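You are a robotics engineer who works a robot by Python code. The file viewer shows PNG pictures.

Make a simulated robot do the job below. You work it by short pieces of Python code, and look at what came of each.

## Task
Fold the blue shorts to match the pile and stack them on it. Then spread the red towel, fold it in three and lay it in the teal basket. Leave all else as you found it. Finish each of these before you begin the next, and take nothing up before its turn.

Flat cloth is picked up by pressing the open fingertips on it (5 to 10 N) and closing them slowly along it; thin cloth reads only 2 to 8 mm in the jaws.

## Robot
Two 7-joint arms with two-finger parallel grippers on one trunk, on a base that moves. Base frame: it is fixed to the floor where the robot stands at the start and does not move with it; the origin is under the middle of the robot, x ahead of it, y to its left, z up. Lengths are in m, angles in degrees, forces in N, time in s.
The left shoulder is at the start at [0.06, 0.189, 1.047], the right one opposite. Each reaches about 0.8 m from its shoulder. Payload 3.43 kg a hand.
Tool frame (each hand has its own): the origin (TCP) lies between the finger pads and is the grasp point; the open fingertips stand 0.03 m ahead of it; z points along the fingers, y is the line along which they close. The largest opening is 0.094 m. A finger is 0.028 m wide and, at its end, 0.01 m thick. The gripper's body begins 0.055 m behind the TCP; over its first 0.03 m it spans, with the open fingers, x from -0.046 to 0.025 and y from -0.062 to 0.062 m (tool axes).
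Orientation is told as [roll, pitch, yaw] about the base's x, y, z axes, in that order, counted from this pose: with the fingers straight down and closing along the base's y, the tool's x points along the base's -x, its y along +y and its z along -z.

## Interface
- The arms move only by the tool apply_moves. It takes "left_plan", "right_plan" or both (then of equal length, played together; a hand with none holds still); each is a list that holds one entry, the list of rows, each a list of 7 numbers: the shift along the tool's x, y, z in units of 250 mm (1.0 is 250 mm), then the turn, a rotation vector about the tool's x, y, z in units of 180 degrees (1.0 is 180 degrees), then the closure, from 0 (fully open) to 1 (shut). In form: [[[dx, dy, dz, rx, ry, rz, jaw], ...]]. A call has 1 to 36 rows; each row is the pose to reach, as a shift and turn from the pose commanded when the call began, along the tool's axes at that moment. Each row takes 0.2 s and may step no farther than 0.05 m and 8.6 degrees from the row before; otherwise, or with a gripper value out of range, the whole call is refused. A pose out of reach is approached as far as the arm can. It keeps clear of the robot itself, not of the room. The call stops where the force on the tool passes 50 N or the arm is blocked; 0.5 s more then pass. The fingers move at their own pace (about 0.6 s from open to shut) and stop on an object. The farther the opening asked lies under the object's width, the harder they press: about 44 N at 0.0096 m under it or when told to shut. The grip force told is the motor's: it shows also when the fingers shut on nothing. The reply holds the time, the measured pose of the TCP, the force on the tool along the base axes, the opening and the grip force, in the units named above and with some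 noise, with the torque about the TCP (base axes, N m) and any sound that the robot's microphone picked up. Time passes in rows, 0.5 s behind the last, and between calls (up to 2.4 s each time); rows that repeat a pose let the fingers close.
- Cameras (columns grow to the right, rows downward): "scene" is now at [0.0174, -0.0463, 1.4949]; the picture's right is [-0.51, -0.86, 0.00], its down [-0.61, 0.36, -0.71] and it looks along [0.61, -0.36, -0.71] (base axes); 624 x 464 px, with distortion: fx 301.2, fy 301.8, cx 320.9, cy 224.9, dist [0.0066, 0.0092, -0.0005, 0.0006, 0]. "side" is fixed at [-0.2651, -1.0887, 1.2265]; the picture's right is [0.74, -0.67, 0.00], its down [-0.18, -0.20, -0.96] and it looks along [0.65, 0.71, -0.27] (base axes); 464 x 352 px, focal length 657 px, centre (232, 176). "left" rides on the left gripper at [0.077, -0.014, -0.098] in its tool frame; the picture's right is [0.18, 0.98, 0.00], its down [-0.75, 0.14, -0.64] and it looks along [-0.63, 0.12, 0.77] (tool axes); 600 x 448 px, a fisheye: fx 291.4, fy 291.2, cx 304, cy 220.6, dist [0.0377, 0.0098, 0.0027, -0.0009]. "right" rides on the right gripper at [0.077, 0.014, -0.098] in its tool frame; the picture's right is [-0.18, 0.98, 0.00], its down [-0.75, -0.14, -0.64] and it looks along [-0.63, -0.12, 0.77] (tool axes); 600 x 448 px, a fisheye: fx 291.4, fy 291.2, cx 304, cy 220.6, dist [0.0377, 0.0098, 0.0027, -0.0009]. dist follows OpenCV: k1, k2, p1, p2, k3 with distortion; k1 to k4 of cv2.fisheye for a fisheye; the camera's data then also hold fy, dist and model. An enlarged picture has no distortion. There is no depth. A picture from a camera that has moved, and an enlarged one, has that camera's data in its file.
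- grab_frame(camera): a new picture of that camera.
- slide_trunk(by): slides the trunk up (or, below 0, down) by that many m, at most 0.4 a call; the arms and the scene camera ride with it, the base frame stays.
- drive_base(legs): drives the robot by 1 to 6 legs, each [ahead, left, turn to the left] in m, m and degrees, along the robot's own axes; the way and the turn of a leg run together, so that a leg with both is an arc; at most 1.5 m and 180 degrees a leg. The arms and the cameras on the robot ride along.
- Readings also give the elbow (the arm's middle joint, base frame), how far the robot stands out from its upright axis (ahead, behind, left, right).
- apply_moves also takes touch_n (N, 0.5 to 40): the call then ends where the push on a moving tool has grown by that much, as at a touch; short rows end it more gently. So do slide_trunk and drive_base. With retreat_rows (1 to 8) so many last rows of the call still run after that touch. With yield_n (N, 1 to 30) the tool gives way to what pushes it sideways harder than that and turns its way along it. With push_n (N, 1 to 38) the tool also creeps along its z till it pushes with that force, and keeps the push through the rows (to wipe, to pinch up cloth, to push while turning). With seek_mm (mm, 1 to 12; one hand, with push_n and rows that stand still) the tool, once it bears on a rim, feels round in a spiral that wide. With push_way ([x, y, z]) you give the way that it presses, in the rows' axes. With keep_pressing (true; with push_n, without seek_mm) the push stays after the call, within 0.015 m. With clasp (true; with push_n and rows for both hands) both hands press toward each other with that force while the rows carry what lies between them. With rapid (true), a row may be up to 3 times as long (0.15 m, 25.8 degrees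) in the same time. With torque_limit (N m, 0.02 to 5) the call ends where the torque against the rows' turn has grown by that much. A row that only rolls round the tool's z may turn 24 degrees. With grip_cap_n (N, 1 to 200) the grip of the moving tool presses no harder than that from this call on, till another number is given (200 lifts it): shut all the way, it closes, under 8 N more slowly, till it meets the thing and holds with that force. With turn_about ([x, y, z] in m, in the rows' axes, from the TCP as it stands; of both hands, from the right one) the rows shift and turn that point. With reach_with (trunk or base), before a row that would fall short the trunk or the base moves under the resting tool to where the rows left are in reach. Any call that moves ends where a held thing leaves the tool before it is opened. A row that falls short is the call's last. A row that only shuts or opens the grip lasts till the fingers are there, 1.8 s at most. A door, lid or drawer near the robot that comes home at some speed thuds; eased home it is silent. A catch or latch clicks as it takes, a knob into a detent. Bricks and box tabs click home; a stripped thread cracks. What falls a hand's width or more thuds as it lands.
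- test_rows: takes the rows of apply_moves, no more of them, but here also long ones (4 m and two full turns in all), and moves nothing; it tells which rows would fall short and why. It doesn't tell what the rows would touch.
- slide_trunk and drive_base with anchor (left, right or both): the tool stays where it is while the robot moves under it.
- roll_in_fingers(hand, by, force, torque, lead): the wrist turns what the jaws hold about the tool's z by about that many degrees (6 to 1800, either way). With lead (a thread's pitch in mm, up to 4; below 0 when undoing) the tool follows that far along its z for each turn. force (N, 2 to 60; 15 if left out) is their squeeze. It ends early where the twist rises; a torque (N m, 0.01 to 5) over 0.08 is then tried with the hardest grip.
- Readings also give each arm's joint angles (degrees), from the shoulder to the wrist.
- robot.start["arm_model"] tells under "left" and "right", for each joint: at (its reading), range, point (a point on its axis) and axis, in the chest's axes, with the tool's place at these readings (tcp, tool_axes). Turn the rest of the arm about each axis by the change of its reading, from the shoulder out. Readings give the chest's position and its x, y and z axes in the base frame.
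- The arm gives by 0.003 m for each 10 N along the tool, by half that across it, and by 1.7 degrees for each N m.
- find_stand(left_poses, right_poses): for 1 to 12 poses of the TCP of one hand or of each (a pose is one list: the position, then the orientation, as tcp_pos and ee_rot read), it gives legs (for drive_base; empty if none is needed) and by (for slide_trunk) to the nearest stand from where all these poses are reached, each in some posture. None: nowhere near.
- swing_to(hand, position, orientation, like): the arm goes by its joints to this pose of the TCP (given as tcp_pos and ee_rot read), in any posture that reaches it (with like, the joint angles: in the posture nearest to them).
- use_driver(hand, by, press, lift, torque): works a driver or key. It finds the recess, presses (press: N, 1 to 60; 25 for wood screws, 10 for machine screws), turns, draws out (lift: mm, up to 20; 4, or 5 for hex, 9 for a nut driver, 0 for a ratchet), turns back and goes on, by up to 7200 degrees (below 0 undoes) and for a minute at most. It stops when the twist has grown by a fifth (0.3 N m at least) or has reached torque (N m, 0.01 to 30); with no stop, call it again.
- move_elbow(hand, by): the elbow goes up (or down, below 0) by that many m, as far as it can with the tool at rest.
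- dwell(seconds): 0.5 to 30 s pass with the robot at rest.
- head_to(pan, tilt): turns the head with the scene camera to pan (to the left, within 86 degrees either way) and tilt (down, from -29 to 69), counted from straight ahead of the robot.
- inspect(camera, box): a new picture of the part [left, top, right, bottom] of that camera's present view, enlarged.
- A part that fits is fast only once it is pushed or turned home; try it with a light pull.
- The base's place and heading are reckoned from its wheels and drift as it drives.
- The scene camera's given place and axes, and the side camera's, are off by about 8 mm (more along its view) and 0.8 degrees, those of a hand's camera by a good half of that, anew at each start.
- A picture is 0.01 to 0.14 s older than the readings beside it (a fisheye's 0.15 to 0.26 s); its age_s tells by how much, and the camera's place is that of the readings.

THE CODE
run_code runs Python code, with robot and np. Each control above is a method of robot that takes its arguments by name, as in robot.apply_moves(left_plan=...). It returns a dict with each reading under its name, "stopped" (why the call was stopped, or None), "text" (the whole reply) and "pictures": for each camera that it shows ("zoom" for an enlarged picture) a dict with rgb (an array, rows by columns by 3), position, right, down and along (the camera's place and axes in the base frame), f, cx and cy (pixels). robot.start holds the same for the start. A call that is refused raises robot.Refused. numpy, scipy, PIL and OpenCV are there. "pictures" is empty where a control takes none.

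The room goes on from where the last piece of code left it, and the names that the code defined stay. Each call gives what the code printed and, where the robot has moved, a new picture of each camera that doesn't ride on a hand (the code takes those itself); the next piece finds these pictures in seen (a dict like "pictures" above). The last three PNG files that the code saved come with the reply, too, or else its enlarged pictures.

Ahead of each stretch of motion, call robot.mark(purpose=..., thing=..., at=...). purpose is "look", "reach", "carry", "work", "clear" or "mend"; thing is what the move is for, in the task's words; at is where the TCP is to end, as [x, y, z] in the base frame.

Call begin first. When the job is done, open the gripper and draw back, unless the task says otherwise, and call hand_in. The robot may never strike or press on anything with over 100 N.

Request:
begin()

```text
The code runs in /workdir/runs/start0.
clock: 0.0
left_tcp_pos: [0.3455, 0.0626, 1.0289]
left_ee_rot: [-0.2, -0.3, 0.0]
left_ft_force: [0.0, 0.0, 0.0]
left_ft_torque: [0.0, 0.0, 0.0]
left_opening: 0.094
left_grip_force: 0.1
left_joint angles: [-23.8, 7.7, -3.6, 120.5, 0.1, 54.9, 23.8]
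left_elbow: [0.122, 0.162, 1.36]
right_tcp_pos: [0.3237, -0.2564, 0.9612]
right_ee_rot: [0.3, -0.3, -0.2]
right_ft_force: [0.0, 0.0, 0.0]
right_ft_torque: [0.0, 0.0, 0.0]
right_opening: 0.094
right_grip_force: 0.1
right_joint angles: [14.6, 0.9, 11.6, 127.7, 0.6, 39.5, -14.8]
right_elbow: [0.129, -0.207, 1.353]
trunk travel left (down, up): [-0.619, 0.371]
robot x, y, heading: [-0.0001, -0.0022, 0.1]
stands out: [0.4, 0.23, 0.28, 0.32]
chest position: [0.0008, -0.0005, 1.0462]
chest axes: [[1.0, 0.0, -0.0008], [0.0, 1.0, 0.0005], [0.0008, -0.0005, 1.0]]
head pan, tilt: [-30.9, 44.9]
at 0 s; pictures: scene, side
```

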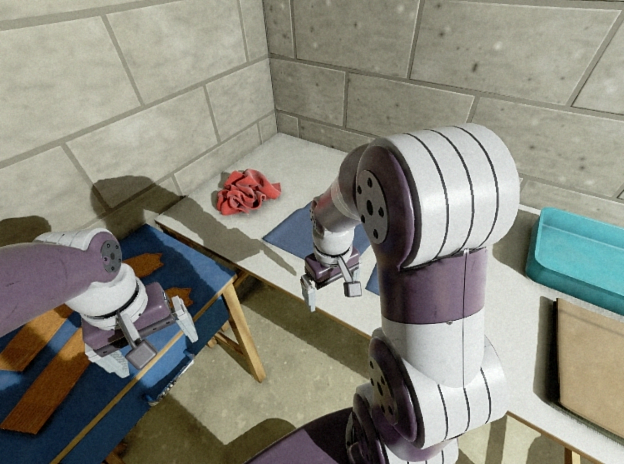

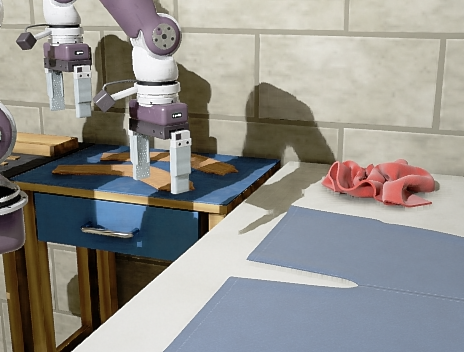

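```python
import json
print({k:(v if k not in('pictures','arm_model','text') else '...') for k,v in robot.start.items()})
print(robot.start['arm_model'])
for c,p in robot.start['pictures'].items():
    print(c,{k:v for k,v in p.items() if k!='rgb'})
from PIL import Image
def save(p,name,scale=1):
    im=Image.fromarray(np.asarray(p['rgb']).astype(np.uint8))
    if scale!=1: im=im.resize((int(im.width*scale),int(im.height*scale)),Image.LANCZOS)
    im.save(name)
r=robot.grab_frame(camera='right'); save(r['pictures']['right'],'r.png')
print({k:v for k,v in r['pictures']['right'].items() if k!='rgb'})
r=robot.grab_frame(camera='left'); save(r['pictures']['left'],'l.png')
save(robot.start['pictures']['scene'],'s.png',2)
```

```text
{'stopped': None, 'text': '...', 'clock': 0.0, 'left_tcp_pos': [0.3455, 0.0626, 1.0289], 'left_ee_rot': [-0.2, -0.3, 0.0], 'left_ft_force': [0.0, 0.0, 0.0], 'left_ft_torque': [0.0, 0.0, 0.0], 'left_opening': 0.094, 'left_grip_force': 0.1, 'left_joint angles': [-23.8, 7.7, -3.6, 120.5, 0.1, 54.9, 23.8], 'left_elbow': [0.122, 0.162, 1.36], 'right_tcp_pos': [0.3237, -0.2564, 0.9612], 'right_ee_rot': [0.3, -0.3, -0.2], 'right_ft_force': [0.0, 0.0, 0.0], 'right_ft_torque': [0.0, 0.0, 0.0], 'right_opening': 0.094, 'right_grip_force': 0.1, 'right_joint angles': [14.6, 0.9, 11.6, 127.7, 0.6, 39.5, -14.8], 'right_elbow': [0.129, -0.207, 1.353], 'trunk travel left (down, up)': [-0.619, 0.371], 'robot x, y, heading': [-0.0001, -0.0022, 0.1], 'stands out': [0.4, 0.23, 0.28, 0.32], 'chest position': [0.0008, -0.0005, 1.0462], 'chest axes': [[1.0, 0.0, -0.0008], [0.0, 1.0, 0.0005], [0.0008, -0.0005, 1.0]], 'head pan, tilt': [-30.9, 44.9], 'pictures': '...', 'arm_model': '...'}
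{'left': {'at': [-23.8, 7.72, -3.58, 120.54, 0.1, 54.91, 23.78], 'range': [[-129.0, 129.0], [-18.0, 155.0], [-26.0, 95.0], [2.0, 147.0], [-164.0, 164.0], [-115.0, 55.0], [-172.0, 172.0]], 'point': [[0.0592, 0.1893, -0.0996], [0.0592, 0.1893, 0.0004], [0.0785, 0.1808, 0.1577], [0.1205, 0.1623, 0.3136], [0.2037, 0.1256, 0.293], [0.3422, 0.0645, 0.1885], [0.3427, 0.0642, 0.1185]], 'axis': [[-0.0008, 0.0005, 1.0], [0.4035, 0.915, -0.0001], [0.4035, 0.915, -0.0001], [0.4035, 0.915, -0.0001], [-0.753, 0.3321, 0.5681], [0.4025, 0.9154, -0.0016], [-0.0068, 0.0047, 1.0]], 'slides': [False, False, False, False, False, False, False], 'tcp': [0.3436, 0.0635, -0.0165], 'tool_axes': [[-1.0, -0.0008, -0.0068], [-0.0007, 1.0, -0.0048], [0.0068, -0.0047, -1.0]]}, 'right': {'at': [14.6, 0.91, 11.65, 127.74, 0.55, 39.46, -14.8], 'range': [[-129.0, 129.0], [-18.0, 155.0], [-26.0, 95.0], [2.0, 147.0], [-164.0, 164.0], [-115.0, 55.0], [-172.0, 172.0]], 'point': [[0.0592, -0.1884, -0.0995], [0.0592, -0.1884, 0.0005], [0.0615, -0.1889, 0.1593], [0.1275, -0.2061, 0.3068], [0.2069, -0.2268, 0.2624], [0.3207, -0.2564, 0.121], [0.3212, -0.2561, 0.051]], 'axis': [[0.0008, -0.0005, -1.0], [0.252, 0.9677, -0.0002], [0.252, 0.9677, -0.0002], [0.252, 0.9677, -0.0002], [0.6188, -0.1613, -0.7688], [0.2592, 0.9658, 0.0059], [0.0064, 0.0044, -1.0]], 'slides': [False, False, False, False, False, False, False], 'tcp': [0.322, -0.2555, -0.084], 'tool_axes': [[-1.0, 0.0039, -0.0064], [0.0039, 1.0, 0.0044], [0.0064, 0.0044, -1.0]]}}
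scene {'position': array([ 0.0174, -0.0463,  1.4949]), 'right': array([-0.5135, -0.8581,  0.    ]), 'down': array([-0.6063,  0.3628, -0.7076]), 'along': array([ 0.6072, -0.3634, -0.7066]), 'f': 301.2, 'cx': 320.9, 'cy': 224.9, 'fy': 301.8, 'dist': array([ 0.0066,  0.0092, -0.0005,  0.0006,  0.    ]), 'model': 'radial', 'age_s': 0.049}
right {'position': array([ 0.2467, -0.2424,  1.059 ]), 'right': array([0.188 , 0.9822, 0.0062]), 'down': array([ 0.7508, -0.1478,  0.6438]), 'along': array([ 0.6333, -0.1164, -0.7652]), 'f': 291.4, 'cx': 304.0, 'cy': 220.6, 'fy': 291.2, 'dist': array([ 0.0377,  0.0098,  0.0027, -0.0009]), 'model': 'fisheye', 'age_s': 0.179}
left {'position': array([0.2679, 0.0491, 1.1255]), 'right': array([-0.1846,  0.9828, -0.0043]), 'down': array([0.7509, 0.1439, 0.6446]), 'along': array([ 0.6341,  0.1158, -0.7645]), 'f': 291.4, 'cx': 304.0, 'cy': 220.6, 'fy': 291.2, 'dist': array([ 0.0377,  0.0098,  0.0027, -0.0009]), 'model': 'fisheye', 'age_s': 0.246}
side {'position': array([-0.2651, -1.0887,  1.2265]), 'right': array([ 0.7416, -0.6708,  0.    ]), 'down': array([-0.1841, -0.2035, -0.9616]), 'along': array([ 0.6451,  0.7132, -0.2744]), 'f': 656.8, 'cx': 232.0, 'cy': 176.0, 'age_s': 0.101}
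{'position': array([ 0.2467, -0.2424,  1.059 ]), 'right': array([0.188 , 0.9822, 0.0062]), 'down': array([ 0.7508, -0.1478,  0.6438]), 'along': array([ 0.6333, -0.1164, -0.7652]), 'f': 291.4, 'cx': 304.0, 'cy': 220.6, 'fy': 291.2, 'dist': array([ 0.0377,  0.0098,  0.0027, -0.0009]), 'model': 'fisheye', 'age_s': 0.179}
at 0 s; pictures: r.png, l.png, s.png
```

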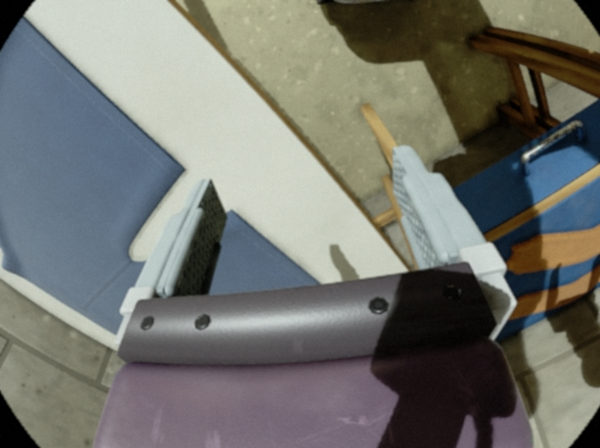

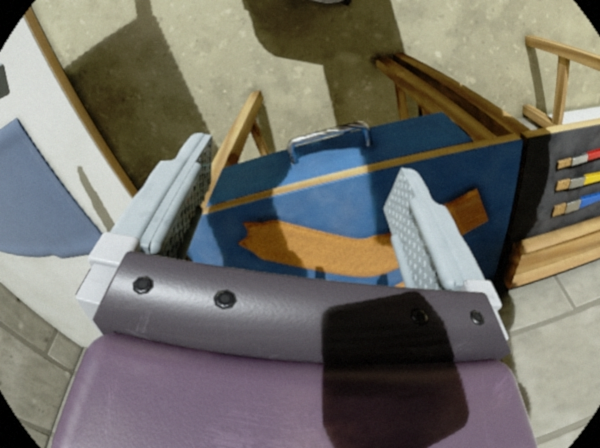

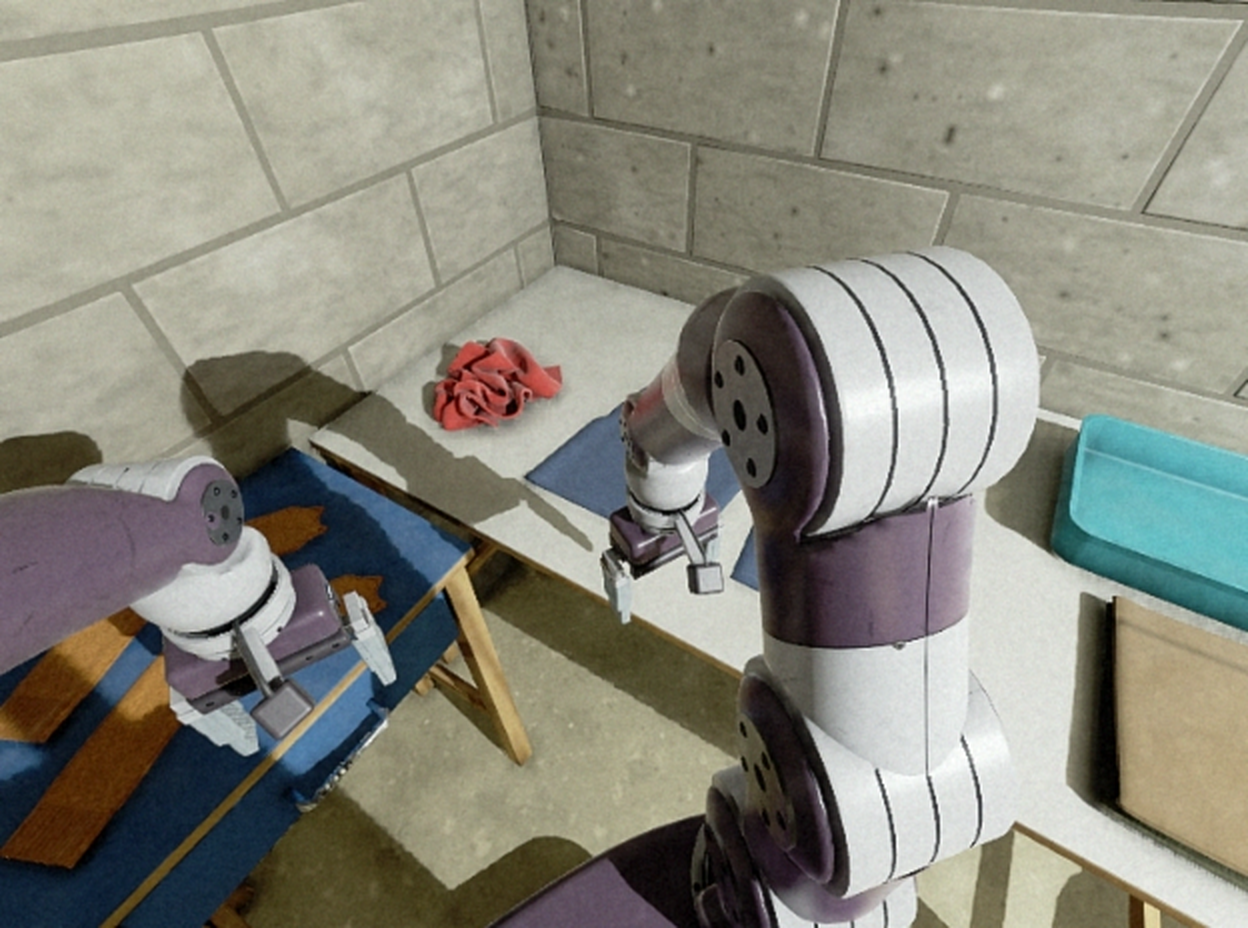

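```python
import cv2
from scipy.spatial.transform import Rotation as Rot
def ray(p,u,v):
    f=p['f'];fy=p.get('fy',f)
    K=np.array([[f,0,p['cx']],[0,fy,p['cy']],[0,0,1.]])
    pt=np.array([[[u,v]]],float)
    m=p.get('model')
    if m=='fisheye':
        x,y=cv2.fisheye.undistortPoints(pt,K,np.array(p['dist'],float))[0,0]
    elif m=='radial':
        x,y=cv2.undistortPoints(pt,K,np.array(p['dist'],float))[0,0]
    else:
        x,y=(u-p['cx'])/f,(v-p['cy'])/fy
    d=x*np.array(p['right'])+y*np.array(p['down'])+np.array(p['along'])
    return np.array(p['position'],float),d/np.linalg.norm(d)
def onz(p,u,v,z):
    o,d=ray(p,u,v); return o+d*(z-o[2])/d[2]
def proj(p,P):
    P=np.atleast_2d(np.array(P,float))-np.array(p['position'])
    C=np.stack([P@np.array(p['right']),P@np.array(p['down']),P@np.array(p['along'])],1)
    f=p['f'];fy=p.get('fy',f)
    m=p.get('model')
    if m=='fisheye':
        r=np.hypot(C[:,0],C[:,1])+1e-12; th=np.arctan2(r,C[:,2]); k=p['dist']
        td=th*(1+k[0]*th**2+k[1]*th**4+k[2]*th**6+k[3]*th**8)
        x=C[:,0]/r*td;y=C[:,1]/r*td
    else:
        z=np.where(C[:,2]>1e-3,C[:,2],np.nan)
        x=C[:,0]/z;y=C[:,1]/z
        if m=='radial':
            k1,k2,p1,p2,k3=p['dist'];r2=x*x+y*y;s=1+k1*r2+k2*r2*r2+k3*r2**3
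            x,y=x*s+2*p1*x*y+p2*(r2+2*x*x),y*s+p1*(r2+2*y*y)+2*p2*x*y
    return np.stack([f*x+p['cx'],fy*y+p['cy']],1)
def tri(*obs):
    A=np.zeros((3,3));b=np.zeros(3)
    for p,u,v in obs:
        o,d=ray(p,u,v);M=np.eye(3)-np.outer(d,d);A+=M;b+=M@o
    X=np.linalg.solve(A,b)
    res=[np.linalg.norm((np.eye(3)-np.outer(ray(p,u,v)[1],ray(p,u,v)[1]))@(X-ray(p,u,v)[0])) for p,u,v in obs]
    return X.round(4),np.round(res,4)
S0=robot.start['pictures']['scene'];D0=robot.start['pictures']['side']
R0=robot.grab_frame(camera='right')['pictures']['right'];L0=robot.grab_frame(camera='left')['pictures']['left']
print(tri((S0,263,238.5),(D0,290,206),(L0,19,119)))
print(tri((D0,232,277),(R0,185,170),(S0,366,288)))
print(tri((D0,247,259),(R0,231,210)))
print(tri((D0,358,285),(R0,131,260)))
for name,(u,v) in dict(tc_fl=(155,219),tc_bl=(279,133),fe=(370,334),fe2=(508,411),fe3=(622,463),be=(520,203),towel=(248,195),bask=(543,207),pile=(557,299),pile2=(560,403)).items():
    print(name,onz(S0,u,v,0.75).round(3))
```

```text
(array([ 0.506 , -0.2766,  0.8675]), array([0.1068, 0.0779, 0.1113]))
(array([ 0.3609, -0.3926,  0.7944]), array([0.0034, 0.0084, 0.0117]))
(array([ 0.4285, -0.3606,  0.7984]), array([0.0017, 0.0017]))
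(array([ 0.4832, -0.5457,  0.8002]), array([0.0025, 0.0025]))
tc_fl [0.986 0.063 0.75 ]
tc_bl [ 1.326 -0.584  0.75 ]
fe [ 0.253 -0.334  0.75 ]
fe2 [-0.034 -0.484  0.75 ]
fe3 [-0.194 -0.593  0.75 ]
be [ 0.373 -1.129  0.75 ]
towel [ 0.944 -0.271  0.75 ]
bask [ 0.316 -1.18   0.75 ]
pile [ 0.069 -0.844  0.75 ]
pile2 [-0.08  -0.594  0.75 ]
at 0 s; pictures: none, as the robot has not moved
```

```python
ZT=0.797
print(tri((S0,263,238.5),(D0,290,206)))
for name,(u,v) in dict(tc_fl=(155,219),tc_bl=(279,133),fe=(370,334),fe2=(508,411),fe3=(622,463),be=(520,203),towel=(248,195),bask=(543,207),pile=(557,299),pile2=(560,403)).items():
    print(name,onz(S0,u,v,ZT).round(3))
robot.mark(purpose='look',thing='pile and teal basket',at=[0.3237,-0.2564,0.9612])
r=robot.head_to(pan=-80,tilt=45)
print(r['text'])
```

```text
(array([ 0.67  , -0.2229,  0.7952]), array([0.0077, 0.0077]))
tc_fl [0.925 0.056 0.797]
tc_bl [ 1.243 -0.55   0.797]
fe [ 0.238 -0.316  0.797]
fe2 [-0.031 -0.456  0.797]
fe3 [-0.18  -0.559  0.797]
be [ 0.351 -1.061  0.797]
towel [ 0.885 -0.256  0.797]
bask [ 0.298 -1.109  0.797]
pile [ 0.066 -0.794  0.797]
pile2 [-0.074 -0.56   0.797]
clock: 1.6
left_tcp_pos: [0.3454, 0.0626, 1.0293]
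left_ee_rot: [-0.2, -0.3, 0.0]
left_ft_force: [0.0, 0.1, -0.2]
left_ft_torque: [-0.01, 0.0, 0.0]
left_opening: 0.094
left_grip_force: 0.1
left_joint angles: [-23.8, 7.7, -3.6, 120.5, 0.1, 55.0, 23.8]
left_elbow: [0.122, 0.162, 1.36]
right_tcp_pos: [0.3236, -0.2563, 0.9614]
right_ee_rot: [0.3, -0.2, -0.2]
right_ft_force: [-0.2, 0.2, 0.1]
right_ft_torque: [-0.03, -0.03, 0.0]
right_opening: 0.094
right_grip_force: 0.1
right_joint angles: [14.6, 0.9, 11.6, 127.7, 0.6, 39.6, -14.8]
right_elbow: [0.129, -0.207, 1.353]
trunk travel left (down, up): [-0.619, 0.371]
robot x, y, heading: [-0.0001, -0.0022, 0.1]
stands out: [0.4, 0.23, 0.28, 0.32]
chest position: [0.0008, -0.0005, 1.0462]
chest axes: [[1.0, 0.0, -0.0008], [0.0, 1.0, 0.0005], [0.0008, -0.0005, 1.0]]
head pan, tilt: [-80.1, 44.9]
at 2 s; pictures: scene, side
```

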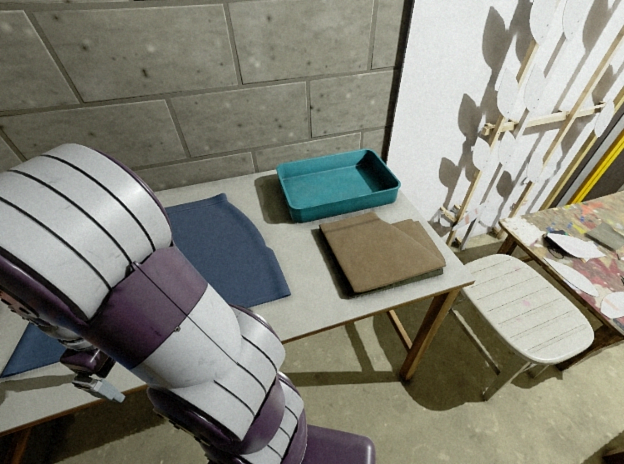

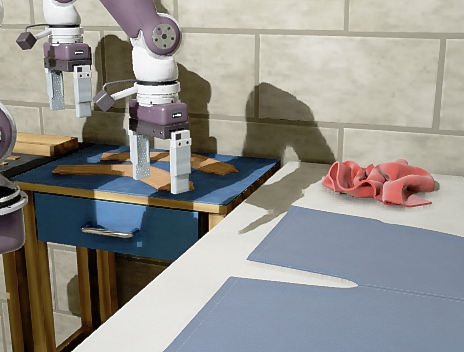

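```python
S1=seen['scene']
z=robot.inspect(camera='scene',box=[300,195,460,315]); Z1=z['pictures']['zoom']; save(Z1,'pile.png')
print({k:v for k,v in Z1.items() if k!='rgb'},Z1['rgb'].shape)
def ortho(p,O,ex,ey,xr,yr,z,res=0.002,grid=0.1):
    # image: columns = along -ey (right), rows = along -ex (far at top)
    xs=np.arange(xr[1],xr[0],-res); ys=np.arange(yr[1],yr[0],-res)
    X,Y=np.meshgrid(xs,ys,indexing='ij')
    P=np.array([O[0],O[1],z])[None]+X.reshape(-1,1)*np.array([ex[0],ex[1],0])+Y.reshape(-1,1)*np.array([ey[0],ey[1],0])
    uv=np.nan_to_num(proj(p,P),nan=-100).astype(np.float32)
    im=cv2.remap(np.asarray(p['rgb']).astype(np.uint8),uv[:,0].reshape(X.shape),uv[:,1].reshape(X.shape),cv2.INTER_CUBIC)
    im=np.ascontiguousarray(im)
    if grid:
        ov=im.copy()
        for x in np.arange(np.ceil(xr[0]/grid)*grid,xr[1],grid):
            rr=int(round((xr[1]-x)/res)); cv2.line(ov,(0,rr),(im.shape[1],rr),(255,255,0),1); cv2.putText(im,'%.2f'%x,(2,rr-2),0,0.4,(255,0,255),1);cv2.putText(ov,'%.2f'%x,(2,rr-2),0,0.4,(255,0,255),1)
        for y in np.arange(np.ceil(yr[0]/grid)*grid,yr[1],grid):
            cc=int(round((yr[1]-y)/res)); cv2.line(ov,(cc,0),(cc,im.shape[0]),(255,255,0),1); cv2.putText(im,'%.2f'%y,(cc+2,12),0,0.4,(255,0,255),1);cv2.putText(ov,'%.2f'%y,(cc+2,12),0,0.4,(255,0,255),1)
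        im=cv2.addWeighted(im,0.7,ov,0.3,0)
    return im
for n,(u,v) in dict(fr=(474,281),fe=(283,341),fe0=(0,432),br=(385,155),be=(160,190)).items(): print(n,onz(S1,u,v,ZT).round(3))
a=np.radians(-61);ex=np.array([np.cos(a),np.sin(a)]);ey=np.array([-ex[1],ex[0]])
A=ortho(S0,(0,0),ex,ey,(-0.2,1.3),(-1.0,1.1),ZT);B=ortho(S1,(0,0),ex,ey,(-0.2,1.3),(-1.0,1.1),ZT)
Image.fromarray(A).save('A.png');Image.fromarray(B).save('B.png')
```

```text
{'position': array([-0.0435, -0.0882,  1.4949]), 'right': array([-9.851e-01, -1.722e-01,  7.000e-04]), 'down': array([-0.1221,  0.6957, -0.7079]), 'along': array([ 0.1214, -0.6974, -0.7063]), 'f': 1152.9, 'cx': 86.5, 'cy': 114.2, 'age_s': 0.056} (458, 624, 3)
fr [-0.377 -0.635  0.797]
fe [ 0.098 -0.379  0.797]
fe0 [ 0.584 -0.121  0.797]
br [-0.12  -1.24   0.797]
be [ 0.694 -0.854  0.797]
at 2 s; pictures: pile.png, A.png, B.png
```

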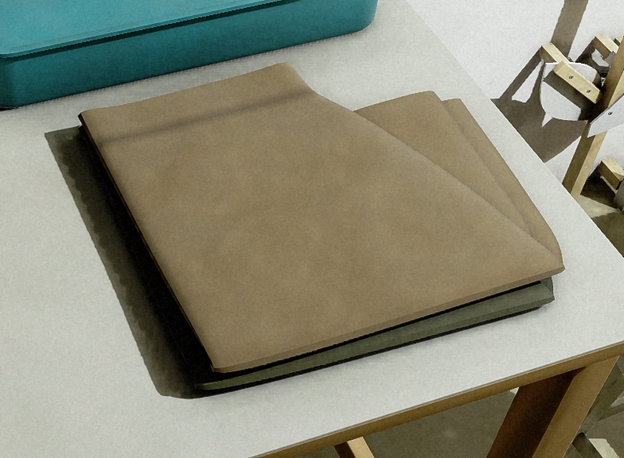

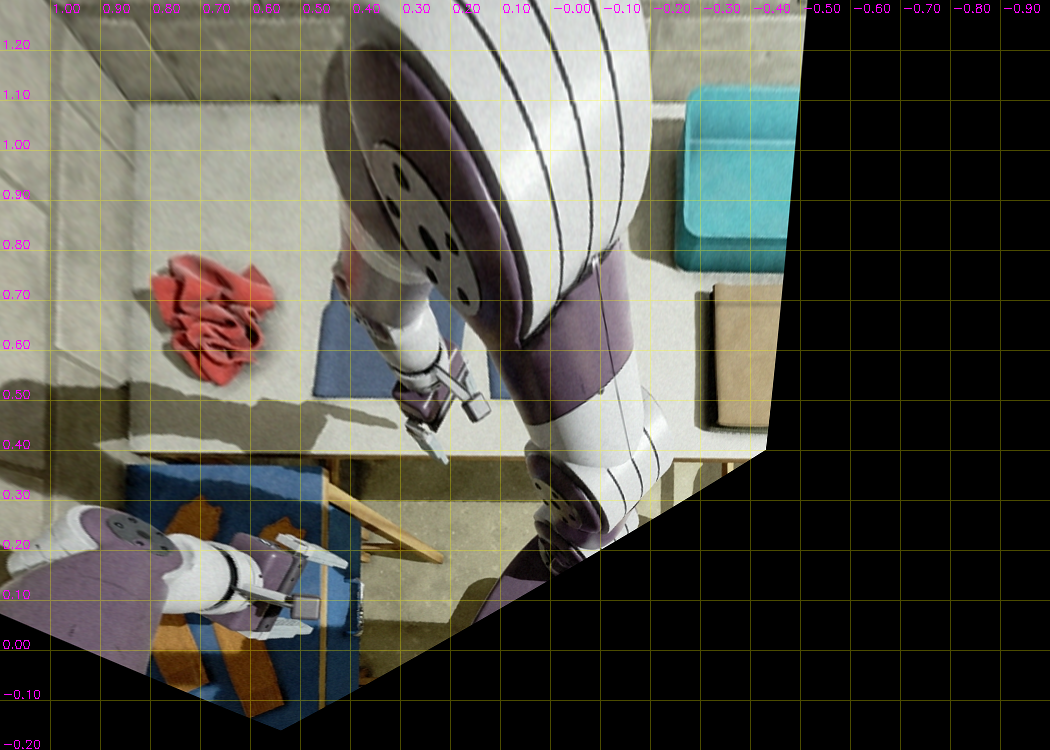

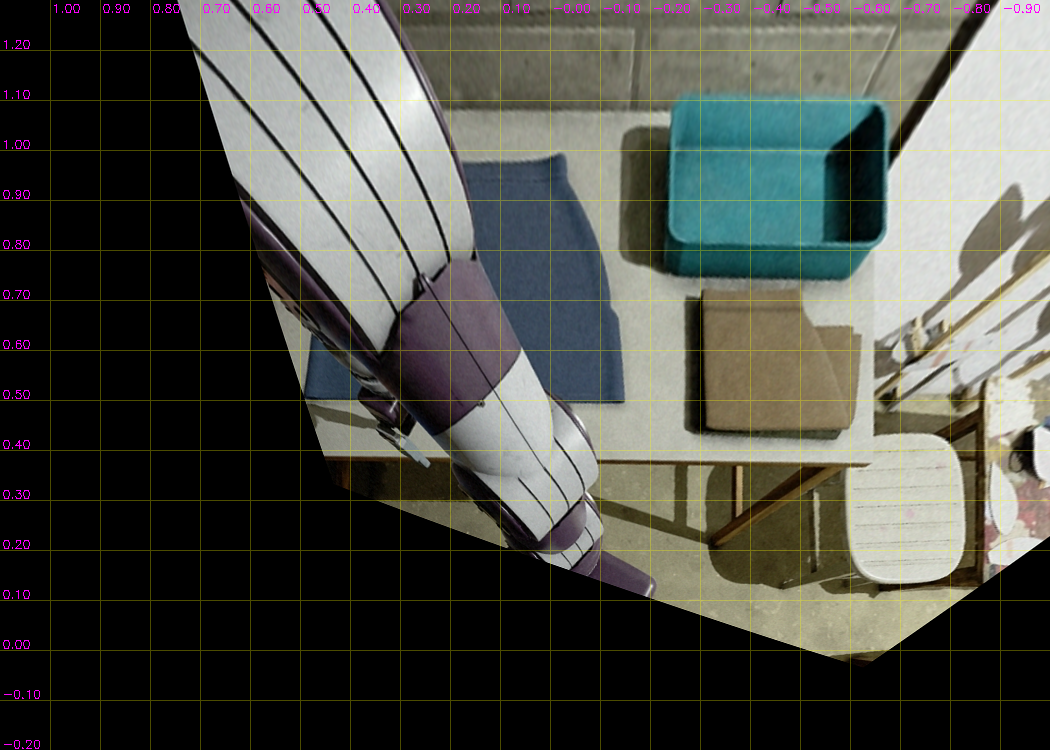

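```python
robot.mark(purpose='look',thing='floor and table legs',at=[0.3237,-0.2564,0.9612])
r=robot.head_to(pan=-10,tilt=69)
S2=robot.grab_frame(camera='scene')['pictures']['scene']; save(S2,'s.png',2)
print({k:v for k,v in S2.items() if k!='rgb'})
```

```text
{'position': array([-1.0000e-04, -1.1100e-02,  1.4635e+00]), 'right': array([-1.748e-01, -9.846e-01, -3.000e-04]), 'down': array([-0.9182,  0.1631, -0.361 ]), 'along': array([ 0.3555, -0.0628, -0.9326]), 'f': 301.2, 'cx': 320.9, 'cy': 224.9, 'fy': 301.8, 'dist': array([ 0.0066,  0.0092, -0.0005,  0.0006,  0.    ]), 'model': 'radial', 'age_s': 0.037}
at 3 s; pictures: scene, side, s.png
```

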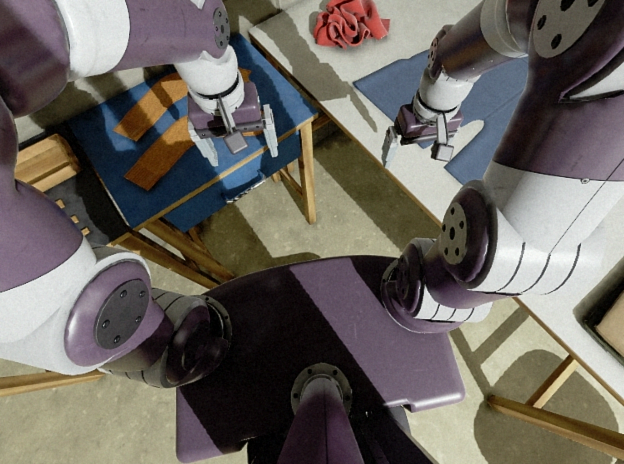

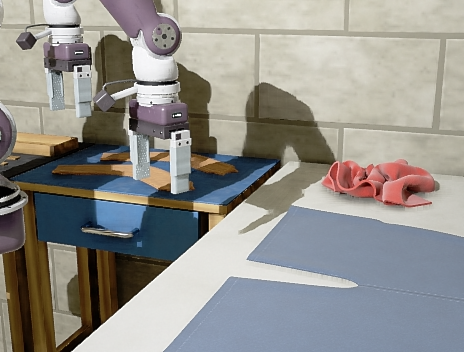

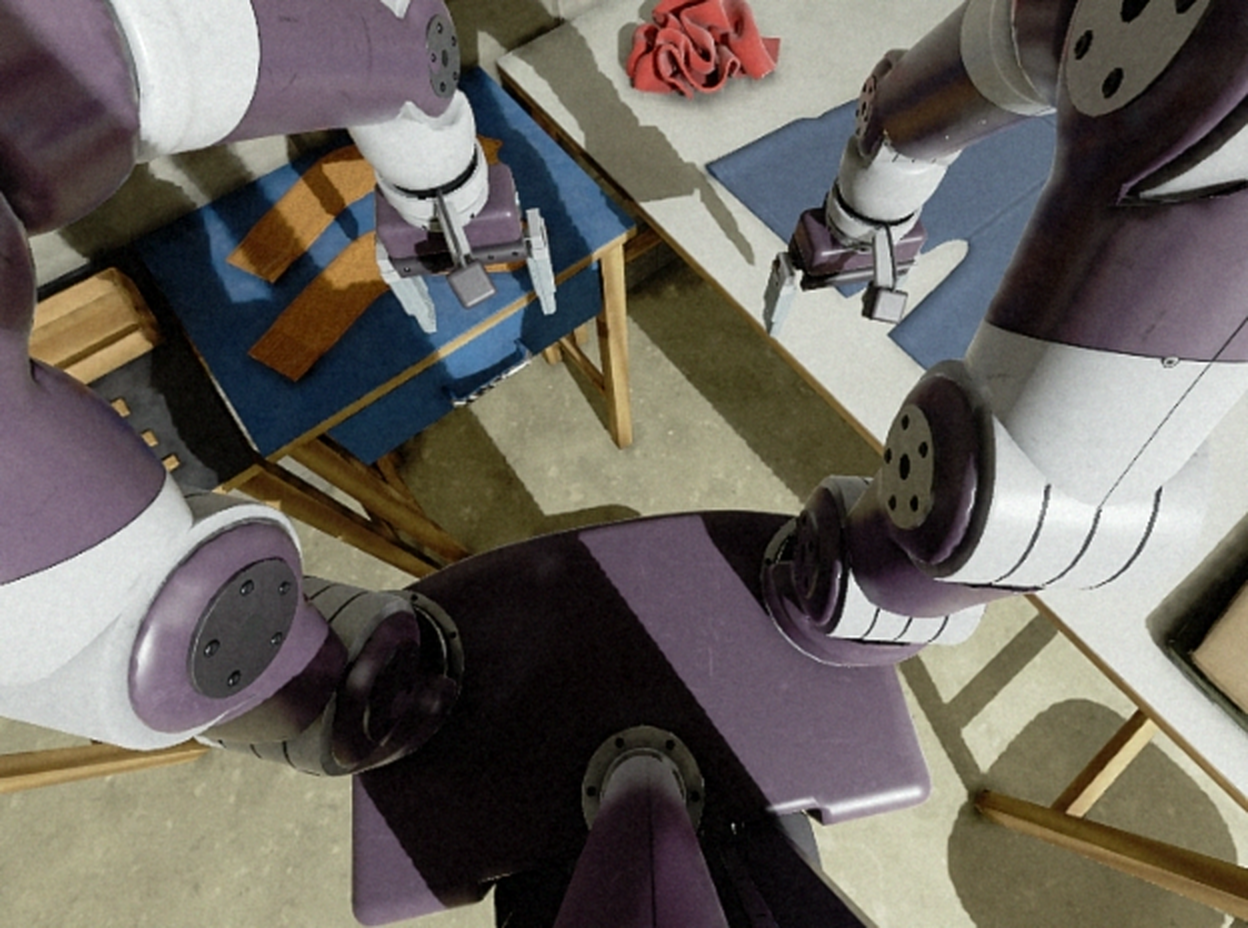

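```python
TH=np.radians(-61.7)
def T2B(P):
    P=np.array(P,float);c,s=np.cos(TH),np.sin(TH);Q=P.copy();Q[...,0]=c*P[...,0]-s*P[...,1];Q[...,1]=s*P[...,0]+c*P[...,1];return Q
def B2T(P):
    P=np.array(P,float);c,s=np.cos(-TH),np.sin(-TH);Q=P.copy();Q[...,0]=c*P[...,0]-s*P[...,1];Q[...,1]=s*P[...,0]+c*P[...,1];return Q
for n,(u,v) in dict(front=(300,262),front2=(340,256),cl=(178,460),cr=(465,400),neck=(321,392)).items(): print(n,onz(S2,u,v,0.909).round(3))
for n,(u,v) in dict(benchleg=(312,222),trestle=(490,401),bl2=(235,278),tl=(276,180)).items(): print(n,B2T(onz(S2,u,v,0)).round(3))
for n,(u,v) in dict(bc=(318,116),bc2=(133,230),h1=(228,201),h2=(263,180),tfl=(250,31),te=(440,225),te2=(620,402)).items(): print(n,B2T(onz(S2,u,v,0.79)).round(3))
print('trestle S1',B2T(onz(S1,404,381,0)).round(3))
def pose(P,rot): return list(T2B(P).round(4))+list(rot)
for X in (0.9,0.96,1.0,1.05):
    try:
        r=robot.find_stand(left_poses=[pose([X,0.2,0.83],[0,0,-61.7])],right_poses=[pose([X,-0.2,0.83],[0,0,-61.7])])
        print(X,r['text'])
    except Exception as e: print(e)
```

```text
front [0.144 0.003 0.909]
front2 [ 0.143 -0.073  0.909]
cl [-0.124  0.23   0.909]
cr [-0.125 -0.223  0.909]
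neck [-0.074  0.002  0.909]
benchleg [0.335 0.481 0.   ]
trestle [ 0.426 -0.628  0.   ]
bl2 [-0.14   0.482  0.   ]
tl [0.331 0.801 0.   ]
bc [0.366 0.458 0.79 ]
bc2 [-0.187  0.466  0.79 ]
h1 [0.03  0.391 0.79 ]
h2 [0.132 0.386 0.79 ]
tfl [0.403 0.854 0.79 ]
te [0.395 0.022 0.79 ]
te2 [ 0.395 -0.441  0.79 ]
trestle S1 [ 0.391 -0.596  0.   ]
0.9 legs: [[0.225, -0.3, 0.0], [0.0, 0.0, -60.0]]
by: 0.0
0.96 legs: [[0.225, -0.375, 0.0], [0.0, 0.0, -60.0]]
by: 0.0
1.0 legs: [[0.3, -0.375, 0.0], [0.0, 0.0, -60.0]]
by: 0.0
1.05 legs: [[0.3, -0.375, 0.0], [0.0, 0.0, -60.0]]
by: 0.0
at 3 s; pictures: scene, side
```

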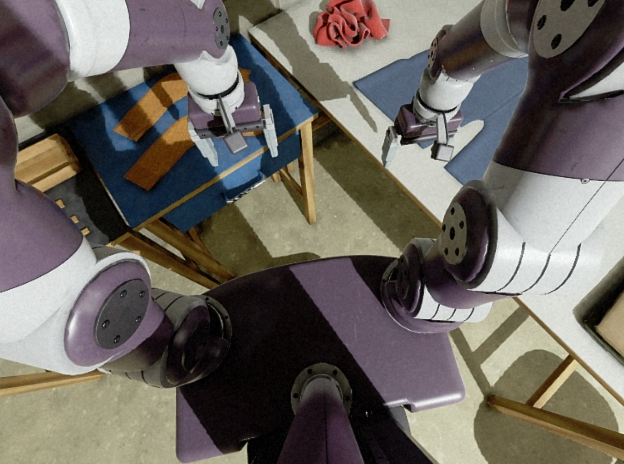

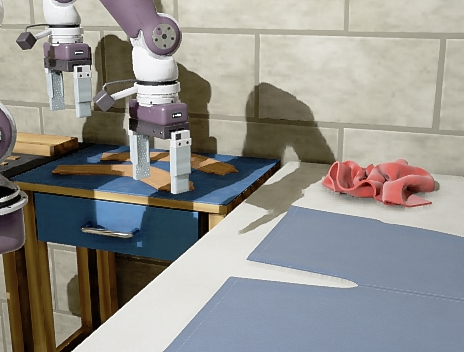

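```python
from scipy.optimize import least_squares
AM=robot.start['arm_model']
R0T=np.diag([-1.,1,-1])
def rpy2R(r): return Rot.from_euler('xyz',r,degrees=True).as_matrix()@R0T
def R2rpy(R): return Rot.from_matrix(R@R0T).as_euler('xyz',degrees=True)
def rotm(a,t):
    a=np.asarray(a,float);a=a/np.linalg.norm(a);K=np.array([[0,-a[2],a[1]],[a[2],0,-a[0]],[-a[1],a[0],0]]);return np.eye(3)+np.sin(t)*K+(1-np.cos(t))*K@K
def fk(h,q):
    m=AM[h];R=np.eye(3);t=np.zeros(3);pts=[]
    for i in range(7):
        p=np.array(m['point'][i]);pts.append(R@p+t)
        Ri=rotm(m['axis'][i],np.radians(q[i]-m['at'][i]))
        t=R@(p-Ri@p)+t;R=R@Ri
    P=R@np.array(m['tcp'])+t
    A=np.array(m['tool_axes']).T
    return P,R@A,np.array(pts+[P])
print(np.array(AM['left']['tool_axes']).T.round(3));print(rpy2R([-0.2,-0.3,0]).round(3))
def ik(h,P,R,q0=None):
    m=AM[h];rg=np.array(m['range']);lo=rg[:,0]+1;hi=rg[:,1]-1
    if q0 is None:
        sh=np.array(m['point'][1]);w=P-0.205*R[:,2];az=np.degrees(np.arctan2(w[1]-sh[1],w[0]-sh[0]));s=1 if h=='left' else -1
        yaw=R2rpy(R)[2]
        q0=np.array([s*az,30,20,80,0,40,s*(yaw-az)])
    q0=np.clip(q0,lo+.1,hi-.1)
    def f(q):
        p,r,_=fk(h,q);return np.r_[(p-P)*1000,Rot.from_matrix(r@R.T).as_rotvec()*200,(q-q0)*0.003]
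    s=least_squares(f,q0,bounds=(lo,hi),max_nfev=60)
    e=f(s.x);return s.x,np.linalg.norm(e[:3]),np.degrees(np.linalg.norm(e[3:6])/200)
def Rz(d): return rotm([0,0,1],np.radians(d))
def Rx(d): return rotm([1,0,0],np.radians(d))
def Ry(d): return rotm([0,1,0],np.radians(d))
def ori(yaw=0,out=0,side=0):
    # table frame; out: fingers lean along the yawed +X; side: fingers lean to yawed +Y
    return Rz(yaw)@Rx(side)@Ry(-out)@R0T
def check(stand,h,P,R,q0=None):
    X,Y,psi,zc=stand;Rb=Rz(psi);o=np.array([X,Y,zc])
    q,ep,er=ik(h,Rb.T@(np.array(P)-o),Rb.T@R,q0)
    pts=fk(h,q)[2]@Rb.T+o
    return q,ep,er,pts
def samp(pts):
    out=[]
    pts=np.vstack([pts[0]-[0,0,0.04],pts])
    for a,b in zip(pts[:-1],pts[1:]):
        for t in np.linspace(0,1,6): out.append(a+(b-a)*t)
    return np.array(out)
def both(stand,PL,RL,PR,RR):
    a=check(stand,'left',PL,RL);b=check(stand,'right',PR,RR)
    d=np.linalg.norm(samp(a[3])[:,None]-samp(b[3])[None],axis=2).min()
    print(stand,'L',a[0].round(0),round(a[1],1),round(a[2],1),'R',b[0].round(0),round(b[1],1),round(b[2],1),'gap',round(d,3))
for n,P in dict(HL=onz(S0,263,238.5,ZT),HL2=onz(S2,353,82,ZT),HL3=onz(D0,290,206,ZT),HR=onz(S1,290,294,ZT),WR=onz(S1,223,193,ZT),cr=onz(D0,358,285,ZT),cr2=onz(S2,483,121,ZT)).items(): print(n,B2T(P).round(3))
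for st in [(0.25,0.08,20,1.15),(0.28,0.08,25,1.15),(0.28,0.05,35,1.15),(0.3,0.1,20,1.15),(0.3,0.1,20,1.1)]:
    both(st,[0.53,0.46,0.827],ori(0,0),[0.95,0.35,0.823],ori(0,25))
for st in [(0.28,-0.25,25,1.15),(0.28,-0.3,25,1.15),(0.28,-0.28,35,1.15),(0.25,-0.28,40,1.15)]:
    both(st,[0.53,-0.13,0.83],ori(0,0,30),[0.95,-0.02,0.83],ori(0,25,30))
```

```text
[[-1.    -0.001  0.007]
 [-0.001  1.    -0.005]
 [-0.007 -0.005 -1.   ]]
[[-1.     0.     0.005]
 [ 0.     1.    -0.003]
 [-0.005 -0.003 -1.   ]]
HL [0.505 0.476 0.797]
HL2 [0.517 0.487 0.797]
HL3 [0.516 0.497 0.797]
HR [ 0.499 -0.141  0.797]
WR [ 0.99  -0.013  0.797]
cr [0.708 0.168 0.797]
cr2 [0.703 0.16  0.797]
(0.25, 0.08, 20, 1.15) L [ 12.  35.  40.  94.  -0.  12. -32.] 0.0 0.0 R [-20. 104. -12.  20. -21.  41.  51.] 45.0 9.8 gap 0.307
(0.28, 0.08, 25, 1.15) L [  9.  34.  41.  95.  -0.  10. -33.] 0.0 0.0 R [-17. 104. -12.  20. -22.  47.  53.] 20.4 4.8 gap 0.31
(0.28, 0.05, 35, 1.15) L [  0.  40.  35.  87.  -0.  18. -35.] 0.0 0.0 R [ -9. 104. -12.  20. -22.  50.  55.] 12.3 3.0 gap 0.315
(0.3, 0.1, 20, 1.15) L [ 14.  28.  46. 102.  -1.   3. -34.] 0.0 0.0 R [-22. 104. -12.  20. -21.  48.  53.] 13.9 3.4 gap 0.309
(0.3, 0.1, 20, 1.1) L [ 14.  20.  42. 109.  -0.   9. -34.] 0.0 0.0 R [-22.  99. -12.  20. -20.  54.  51.] 7.9 2.1 gap 0.308
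(0.28, -0.25, 25, 1.15) L [-58.  31.  53.  85. -44.  37.  75.] 0.0 0.0 R [-7. 72. 29. 28. 35. 16.  8.] 0.0 0.0 gap 0.107
(0.28, -0.3, 25, 1.15) L [-50.  26.  61.  85. -53.  35.  76.] 0.0 0.0 R [-11.  88.   5.  30.  20.  20.  27.] 0.0 0.0 gap 0.119
(0.28, -0.28, 35, 1.15) L [-60.  32.  54.  80. -48.  37.  69.] 0.0 0.0 R [ 1. 65. 39. 28. 38. 13.  7.] 0.0 0.0 gap 0.127
(0.25, -0.28, 40, 1.15) L [-61.  39.  46.  76. -46.  40.  62.] 0.0 0.0 R [ 9. 69. 35. 27. 38. 16.  5.] 0.0 0.0 gap 0.122
at 3 s; pictures: none, as the robot has not moved
```

```python
z=robot.inspect(camera='right',box=[230,0,480,130]); Zr=z['pictures']['zoom']; save(Zr,'zr.png')
z=robot.inspect(camera='left',box=[200,0,450,130]); Zl=z['pictures']['zoom']; save(Zl,'zl.png')
for zz in (0,0.1,0.25):
    print(zz,[onz(R0,u,v,zz).round(2) for u,v in [(320,3),(350,5),(400,2)]],[onz(L0,u,v,zz).round(2) for u,v in [(320,1),(335,4),(348,2)]])
# pile in top view at its own height
ex=np.array([np.cos(TH),np.sin(TH)]);ey=np.array([-ex[1],ex[0]])
def top(p,xr,yr,z=ZT,res=0.001,grid=0.05,name='top.png'):
    im=ortho(p,(0,0),ex,ey,xr,yr,z,res,grid)
    if name: Image.fromarray(im).save(name)
    return im
top(Z1,(0.35,0.8),(-0.7,-0.2),ZT+0.03,0.0006);
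```

```text
0 [array([ 0.23, -0.18,  0.  ]), array([ 0.25, -0.08,  0.  ]), array([0.25, 0.09, 0.  ])] [array([0.22, 0.09, 0.  ]), array([0.22, 0.14, 0.  ]), array([0.2 , 0.19, 0.  ])]
0.1 [array([ 0.23, -0.18,  0.1 ]), array([ 0.25, -0.1 ,  0.1 ]), array([0.25, 0.06, 0.1 ])] [array([0.22, 0.09, 0.1 ]), array([0.22, 0.14, 0.1 ]), array([0.21, 0.17, 0.1 ])]
0.25 [array([ 0.23, -0.19,  0.25]), array([ 0.25, -0.12,  0.25]), array([0.25, 0.01, 0.25])] [array([0.23, 0.08, 0.25]), array([0.23, 0.12, 0.25]), array([0.21, 0.16, 0.25])]
at 3 s; pictures: zr.png, zl.png, top.png
```

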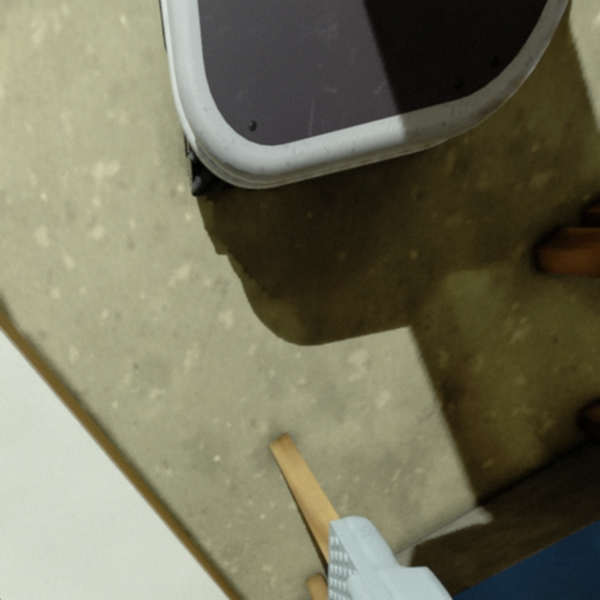

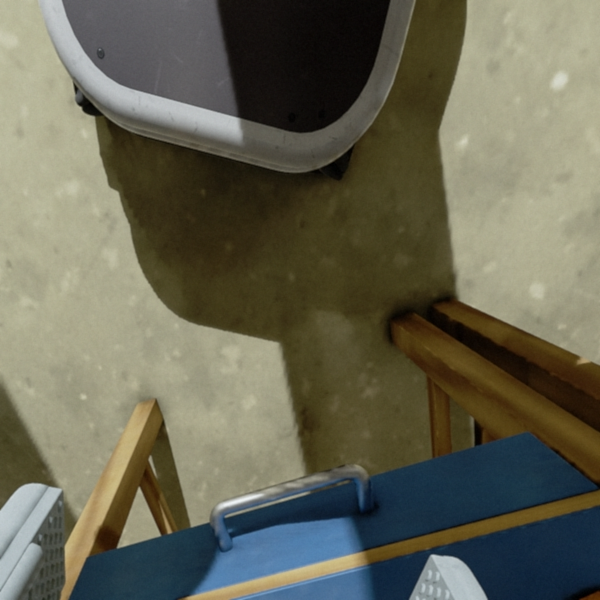

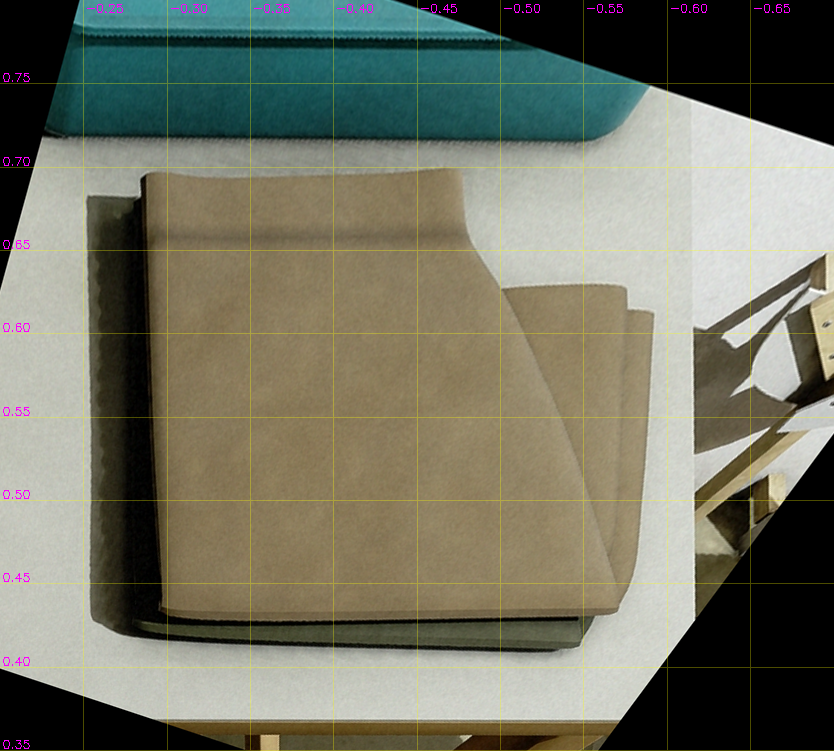

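```python
ST={}
def upd(r):
    for k,v in r.items():
        if k not in('pictures',): ST[k]=v
    return r
def base_T():
    x,y,h=ST['robot x, y, heading'];P=B2T([x,y,0]);return np.array([P[0],P[1],h-np.degrees(TH)])
def leg_to(X,Y,psi,frm=None):
    b=base_T() if frm is None else np.array(frm,float);d=Rz(-b[2])[:2,:2]@(np.array([X,Y])-b[:2]);t=np.radians(psi-b[2])
    if abs(t)>1e-4:
        V=np.array([[np.sin(t),-(1-np.cos(t))],[1-np.cos(t),np.sin(t)]])/t;d=np.linalg.solve(V,d)
    return [round(float(d[0]),4),round(float(d[1]),4),round(float(np.degrees(t)),2)]
def brief(r=None):
    s='t=%.1f stop=%s base=%s chest=%.3f'%(ST['clock'],ST['stopped'],base_T().round(3),ST['chest position'][2])
    for h in('left','right'):
        s+='\n %s P=%s rot=%s F=%s open=%.4f grip=%.1f q=%s'%(h,B2T(ST[h+'_tcp_pos']).round(4),R2rpy(Rz(-np.degrees(TH))@rpy2R(ST[h+'_ee_rot'])).round(1),B2T(ST[h+'_ft_force']).round(1),ST[h+'_opening'],ST[h+'_grip_force'],ST[h+'_joint angles'])
    print(s)
robot.mark(purpose='reach',thing='blue shorts',at=list(T2B([0.53,0.29,1.13]).round(3)))
upd(robot.slide_trunk(by=0.1));brief()
L=leg_to(0.21,0.10,22);print(L)
r=upd(robot.drive_base(legs=[L]));print(r['text']);brief()
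```

```text
t=5.1 stop=None base=[ 2.00e-03 -1.00e-03  6.18e+01] chest=1.147
 left P=[0.1085 0.3341 1.1278] rot=[-0.2 -0.2 61.7] F=[ 0.  -0.1 -0.2] open=0.0940 grip=0.0 q=[-23.8, 8.1, -4.1, 121.0, 0.1, 54.7, 23.7]
 right P=[0.3798 0.1633 1.0608] rot=[ 0.3 -0.2 61.5] F=[0.3 0.1 0.2] open=0.0940 grip=0.1 q=[14.7, 0.7, 12.3, 127.3, 0.6, 39.5, -14.9]
[0.227, -0.065, -39.8]
clock: 7.8
left_tcp_pos: [0.487, -0.3171, 1.1284]
left_ee_rot: [-0.2, -0.2, -41.3]
left_ft_force: [-0.1, 0.0, -0.5]
left_ft_torque: [0.0, -0.01, 0.0]
left_opening: 0.094
left_grip_force: 0.1
left_joint angles: [-23.8, 8.1, -4.2, 120.9, 0.1, 54.9, 23.8]
left_elbow: [0.385, -0.095, 1.46]
right_tcp_pos: [0.2599, -0.5423, 1.0607]
right_ee_rot: [0.3, -0.2, -41.6]
right_ft_force: [-0.1, -0.1, 0.3]
right_ft_torque: [0.01, 0.01, 0.01]
right_opening: 0.094
right_grip_force: 0.1
right_joint angles: [14.6, 0.6, 12.3, 127.3, 0.6, 39.6, -14.8]
right_elbow: [0.146, -0.375, 1.4532]
trunk travel left (down, up): [-0.719, 0.271]
robot x, y, heading: [0.1892, -0.1347, -41.3]
stands out: [0.4, 0.26, 0.27, 0.32]
chest position: [0.1869, -0.1368, 1.1464]
chest axes: [[0.7502, -0.6612, -0.0012], [0.6612, 0.7502, 0.0007], [0.0005, -0.0013, 1.0]]
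head pan, tilt: [-10.1, 68.8]
t=7.8 stop=None base=[ 0.208  0.103 20.4  ] chest=1.146
 left P=[0.5101 0.2785 1.1284] rot=[-0.2 -0.2 20.4] F=[-0.  -0.1 -0.5] open=0.0940 grip=0.1 q=[-23.8, 8.1, -4.2, 120.9, 0.1, 54.9, 23.8]
 right P=[ 0.6007 -0.0283  1.0607] rot=[ 0.3 -0.2 20.1] F=[ 0.  -0.1  0.3] open=0.0940 grip=0.1 q=[14.6, 0.6, 12.3, 127.3, 0.6, 39.6, -14.8]
at 8 s; pictures: scene, side
```

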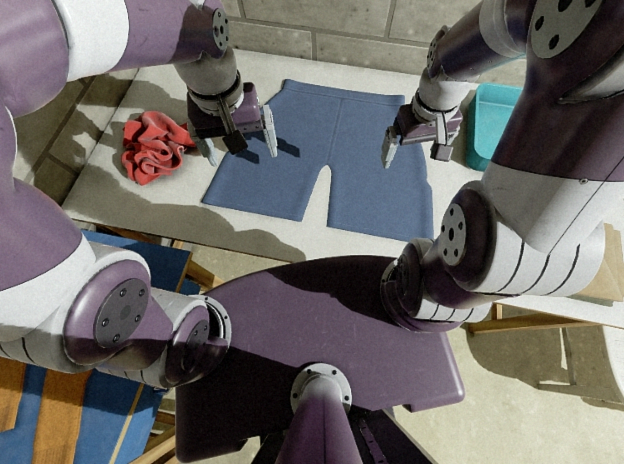

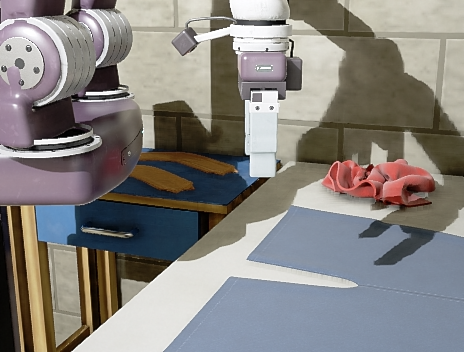

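```python
S3=seen['scene'];D3=seen['side']
z=robot.inspect(camera='scene',box=[180,60,460,268]); Z3=z['pictures']['zoom']; save(Z3,'z.png',1.5)
top(Z3,(0.35,1.1),(-0.25,0.6),ZT,0.0008);
z=robot.inspect(camera='side',box=[220,190,380,310]); save(z['pictures']['zoom'],'zs.png',1.5)
```

```text
at 8 s; pictures: z.png, top.png, zs.png
```

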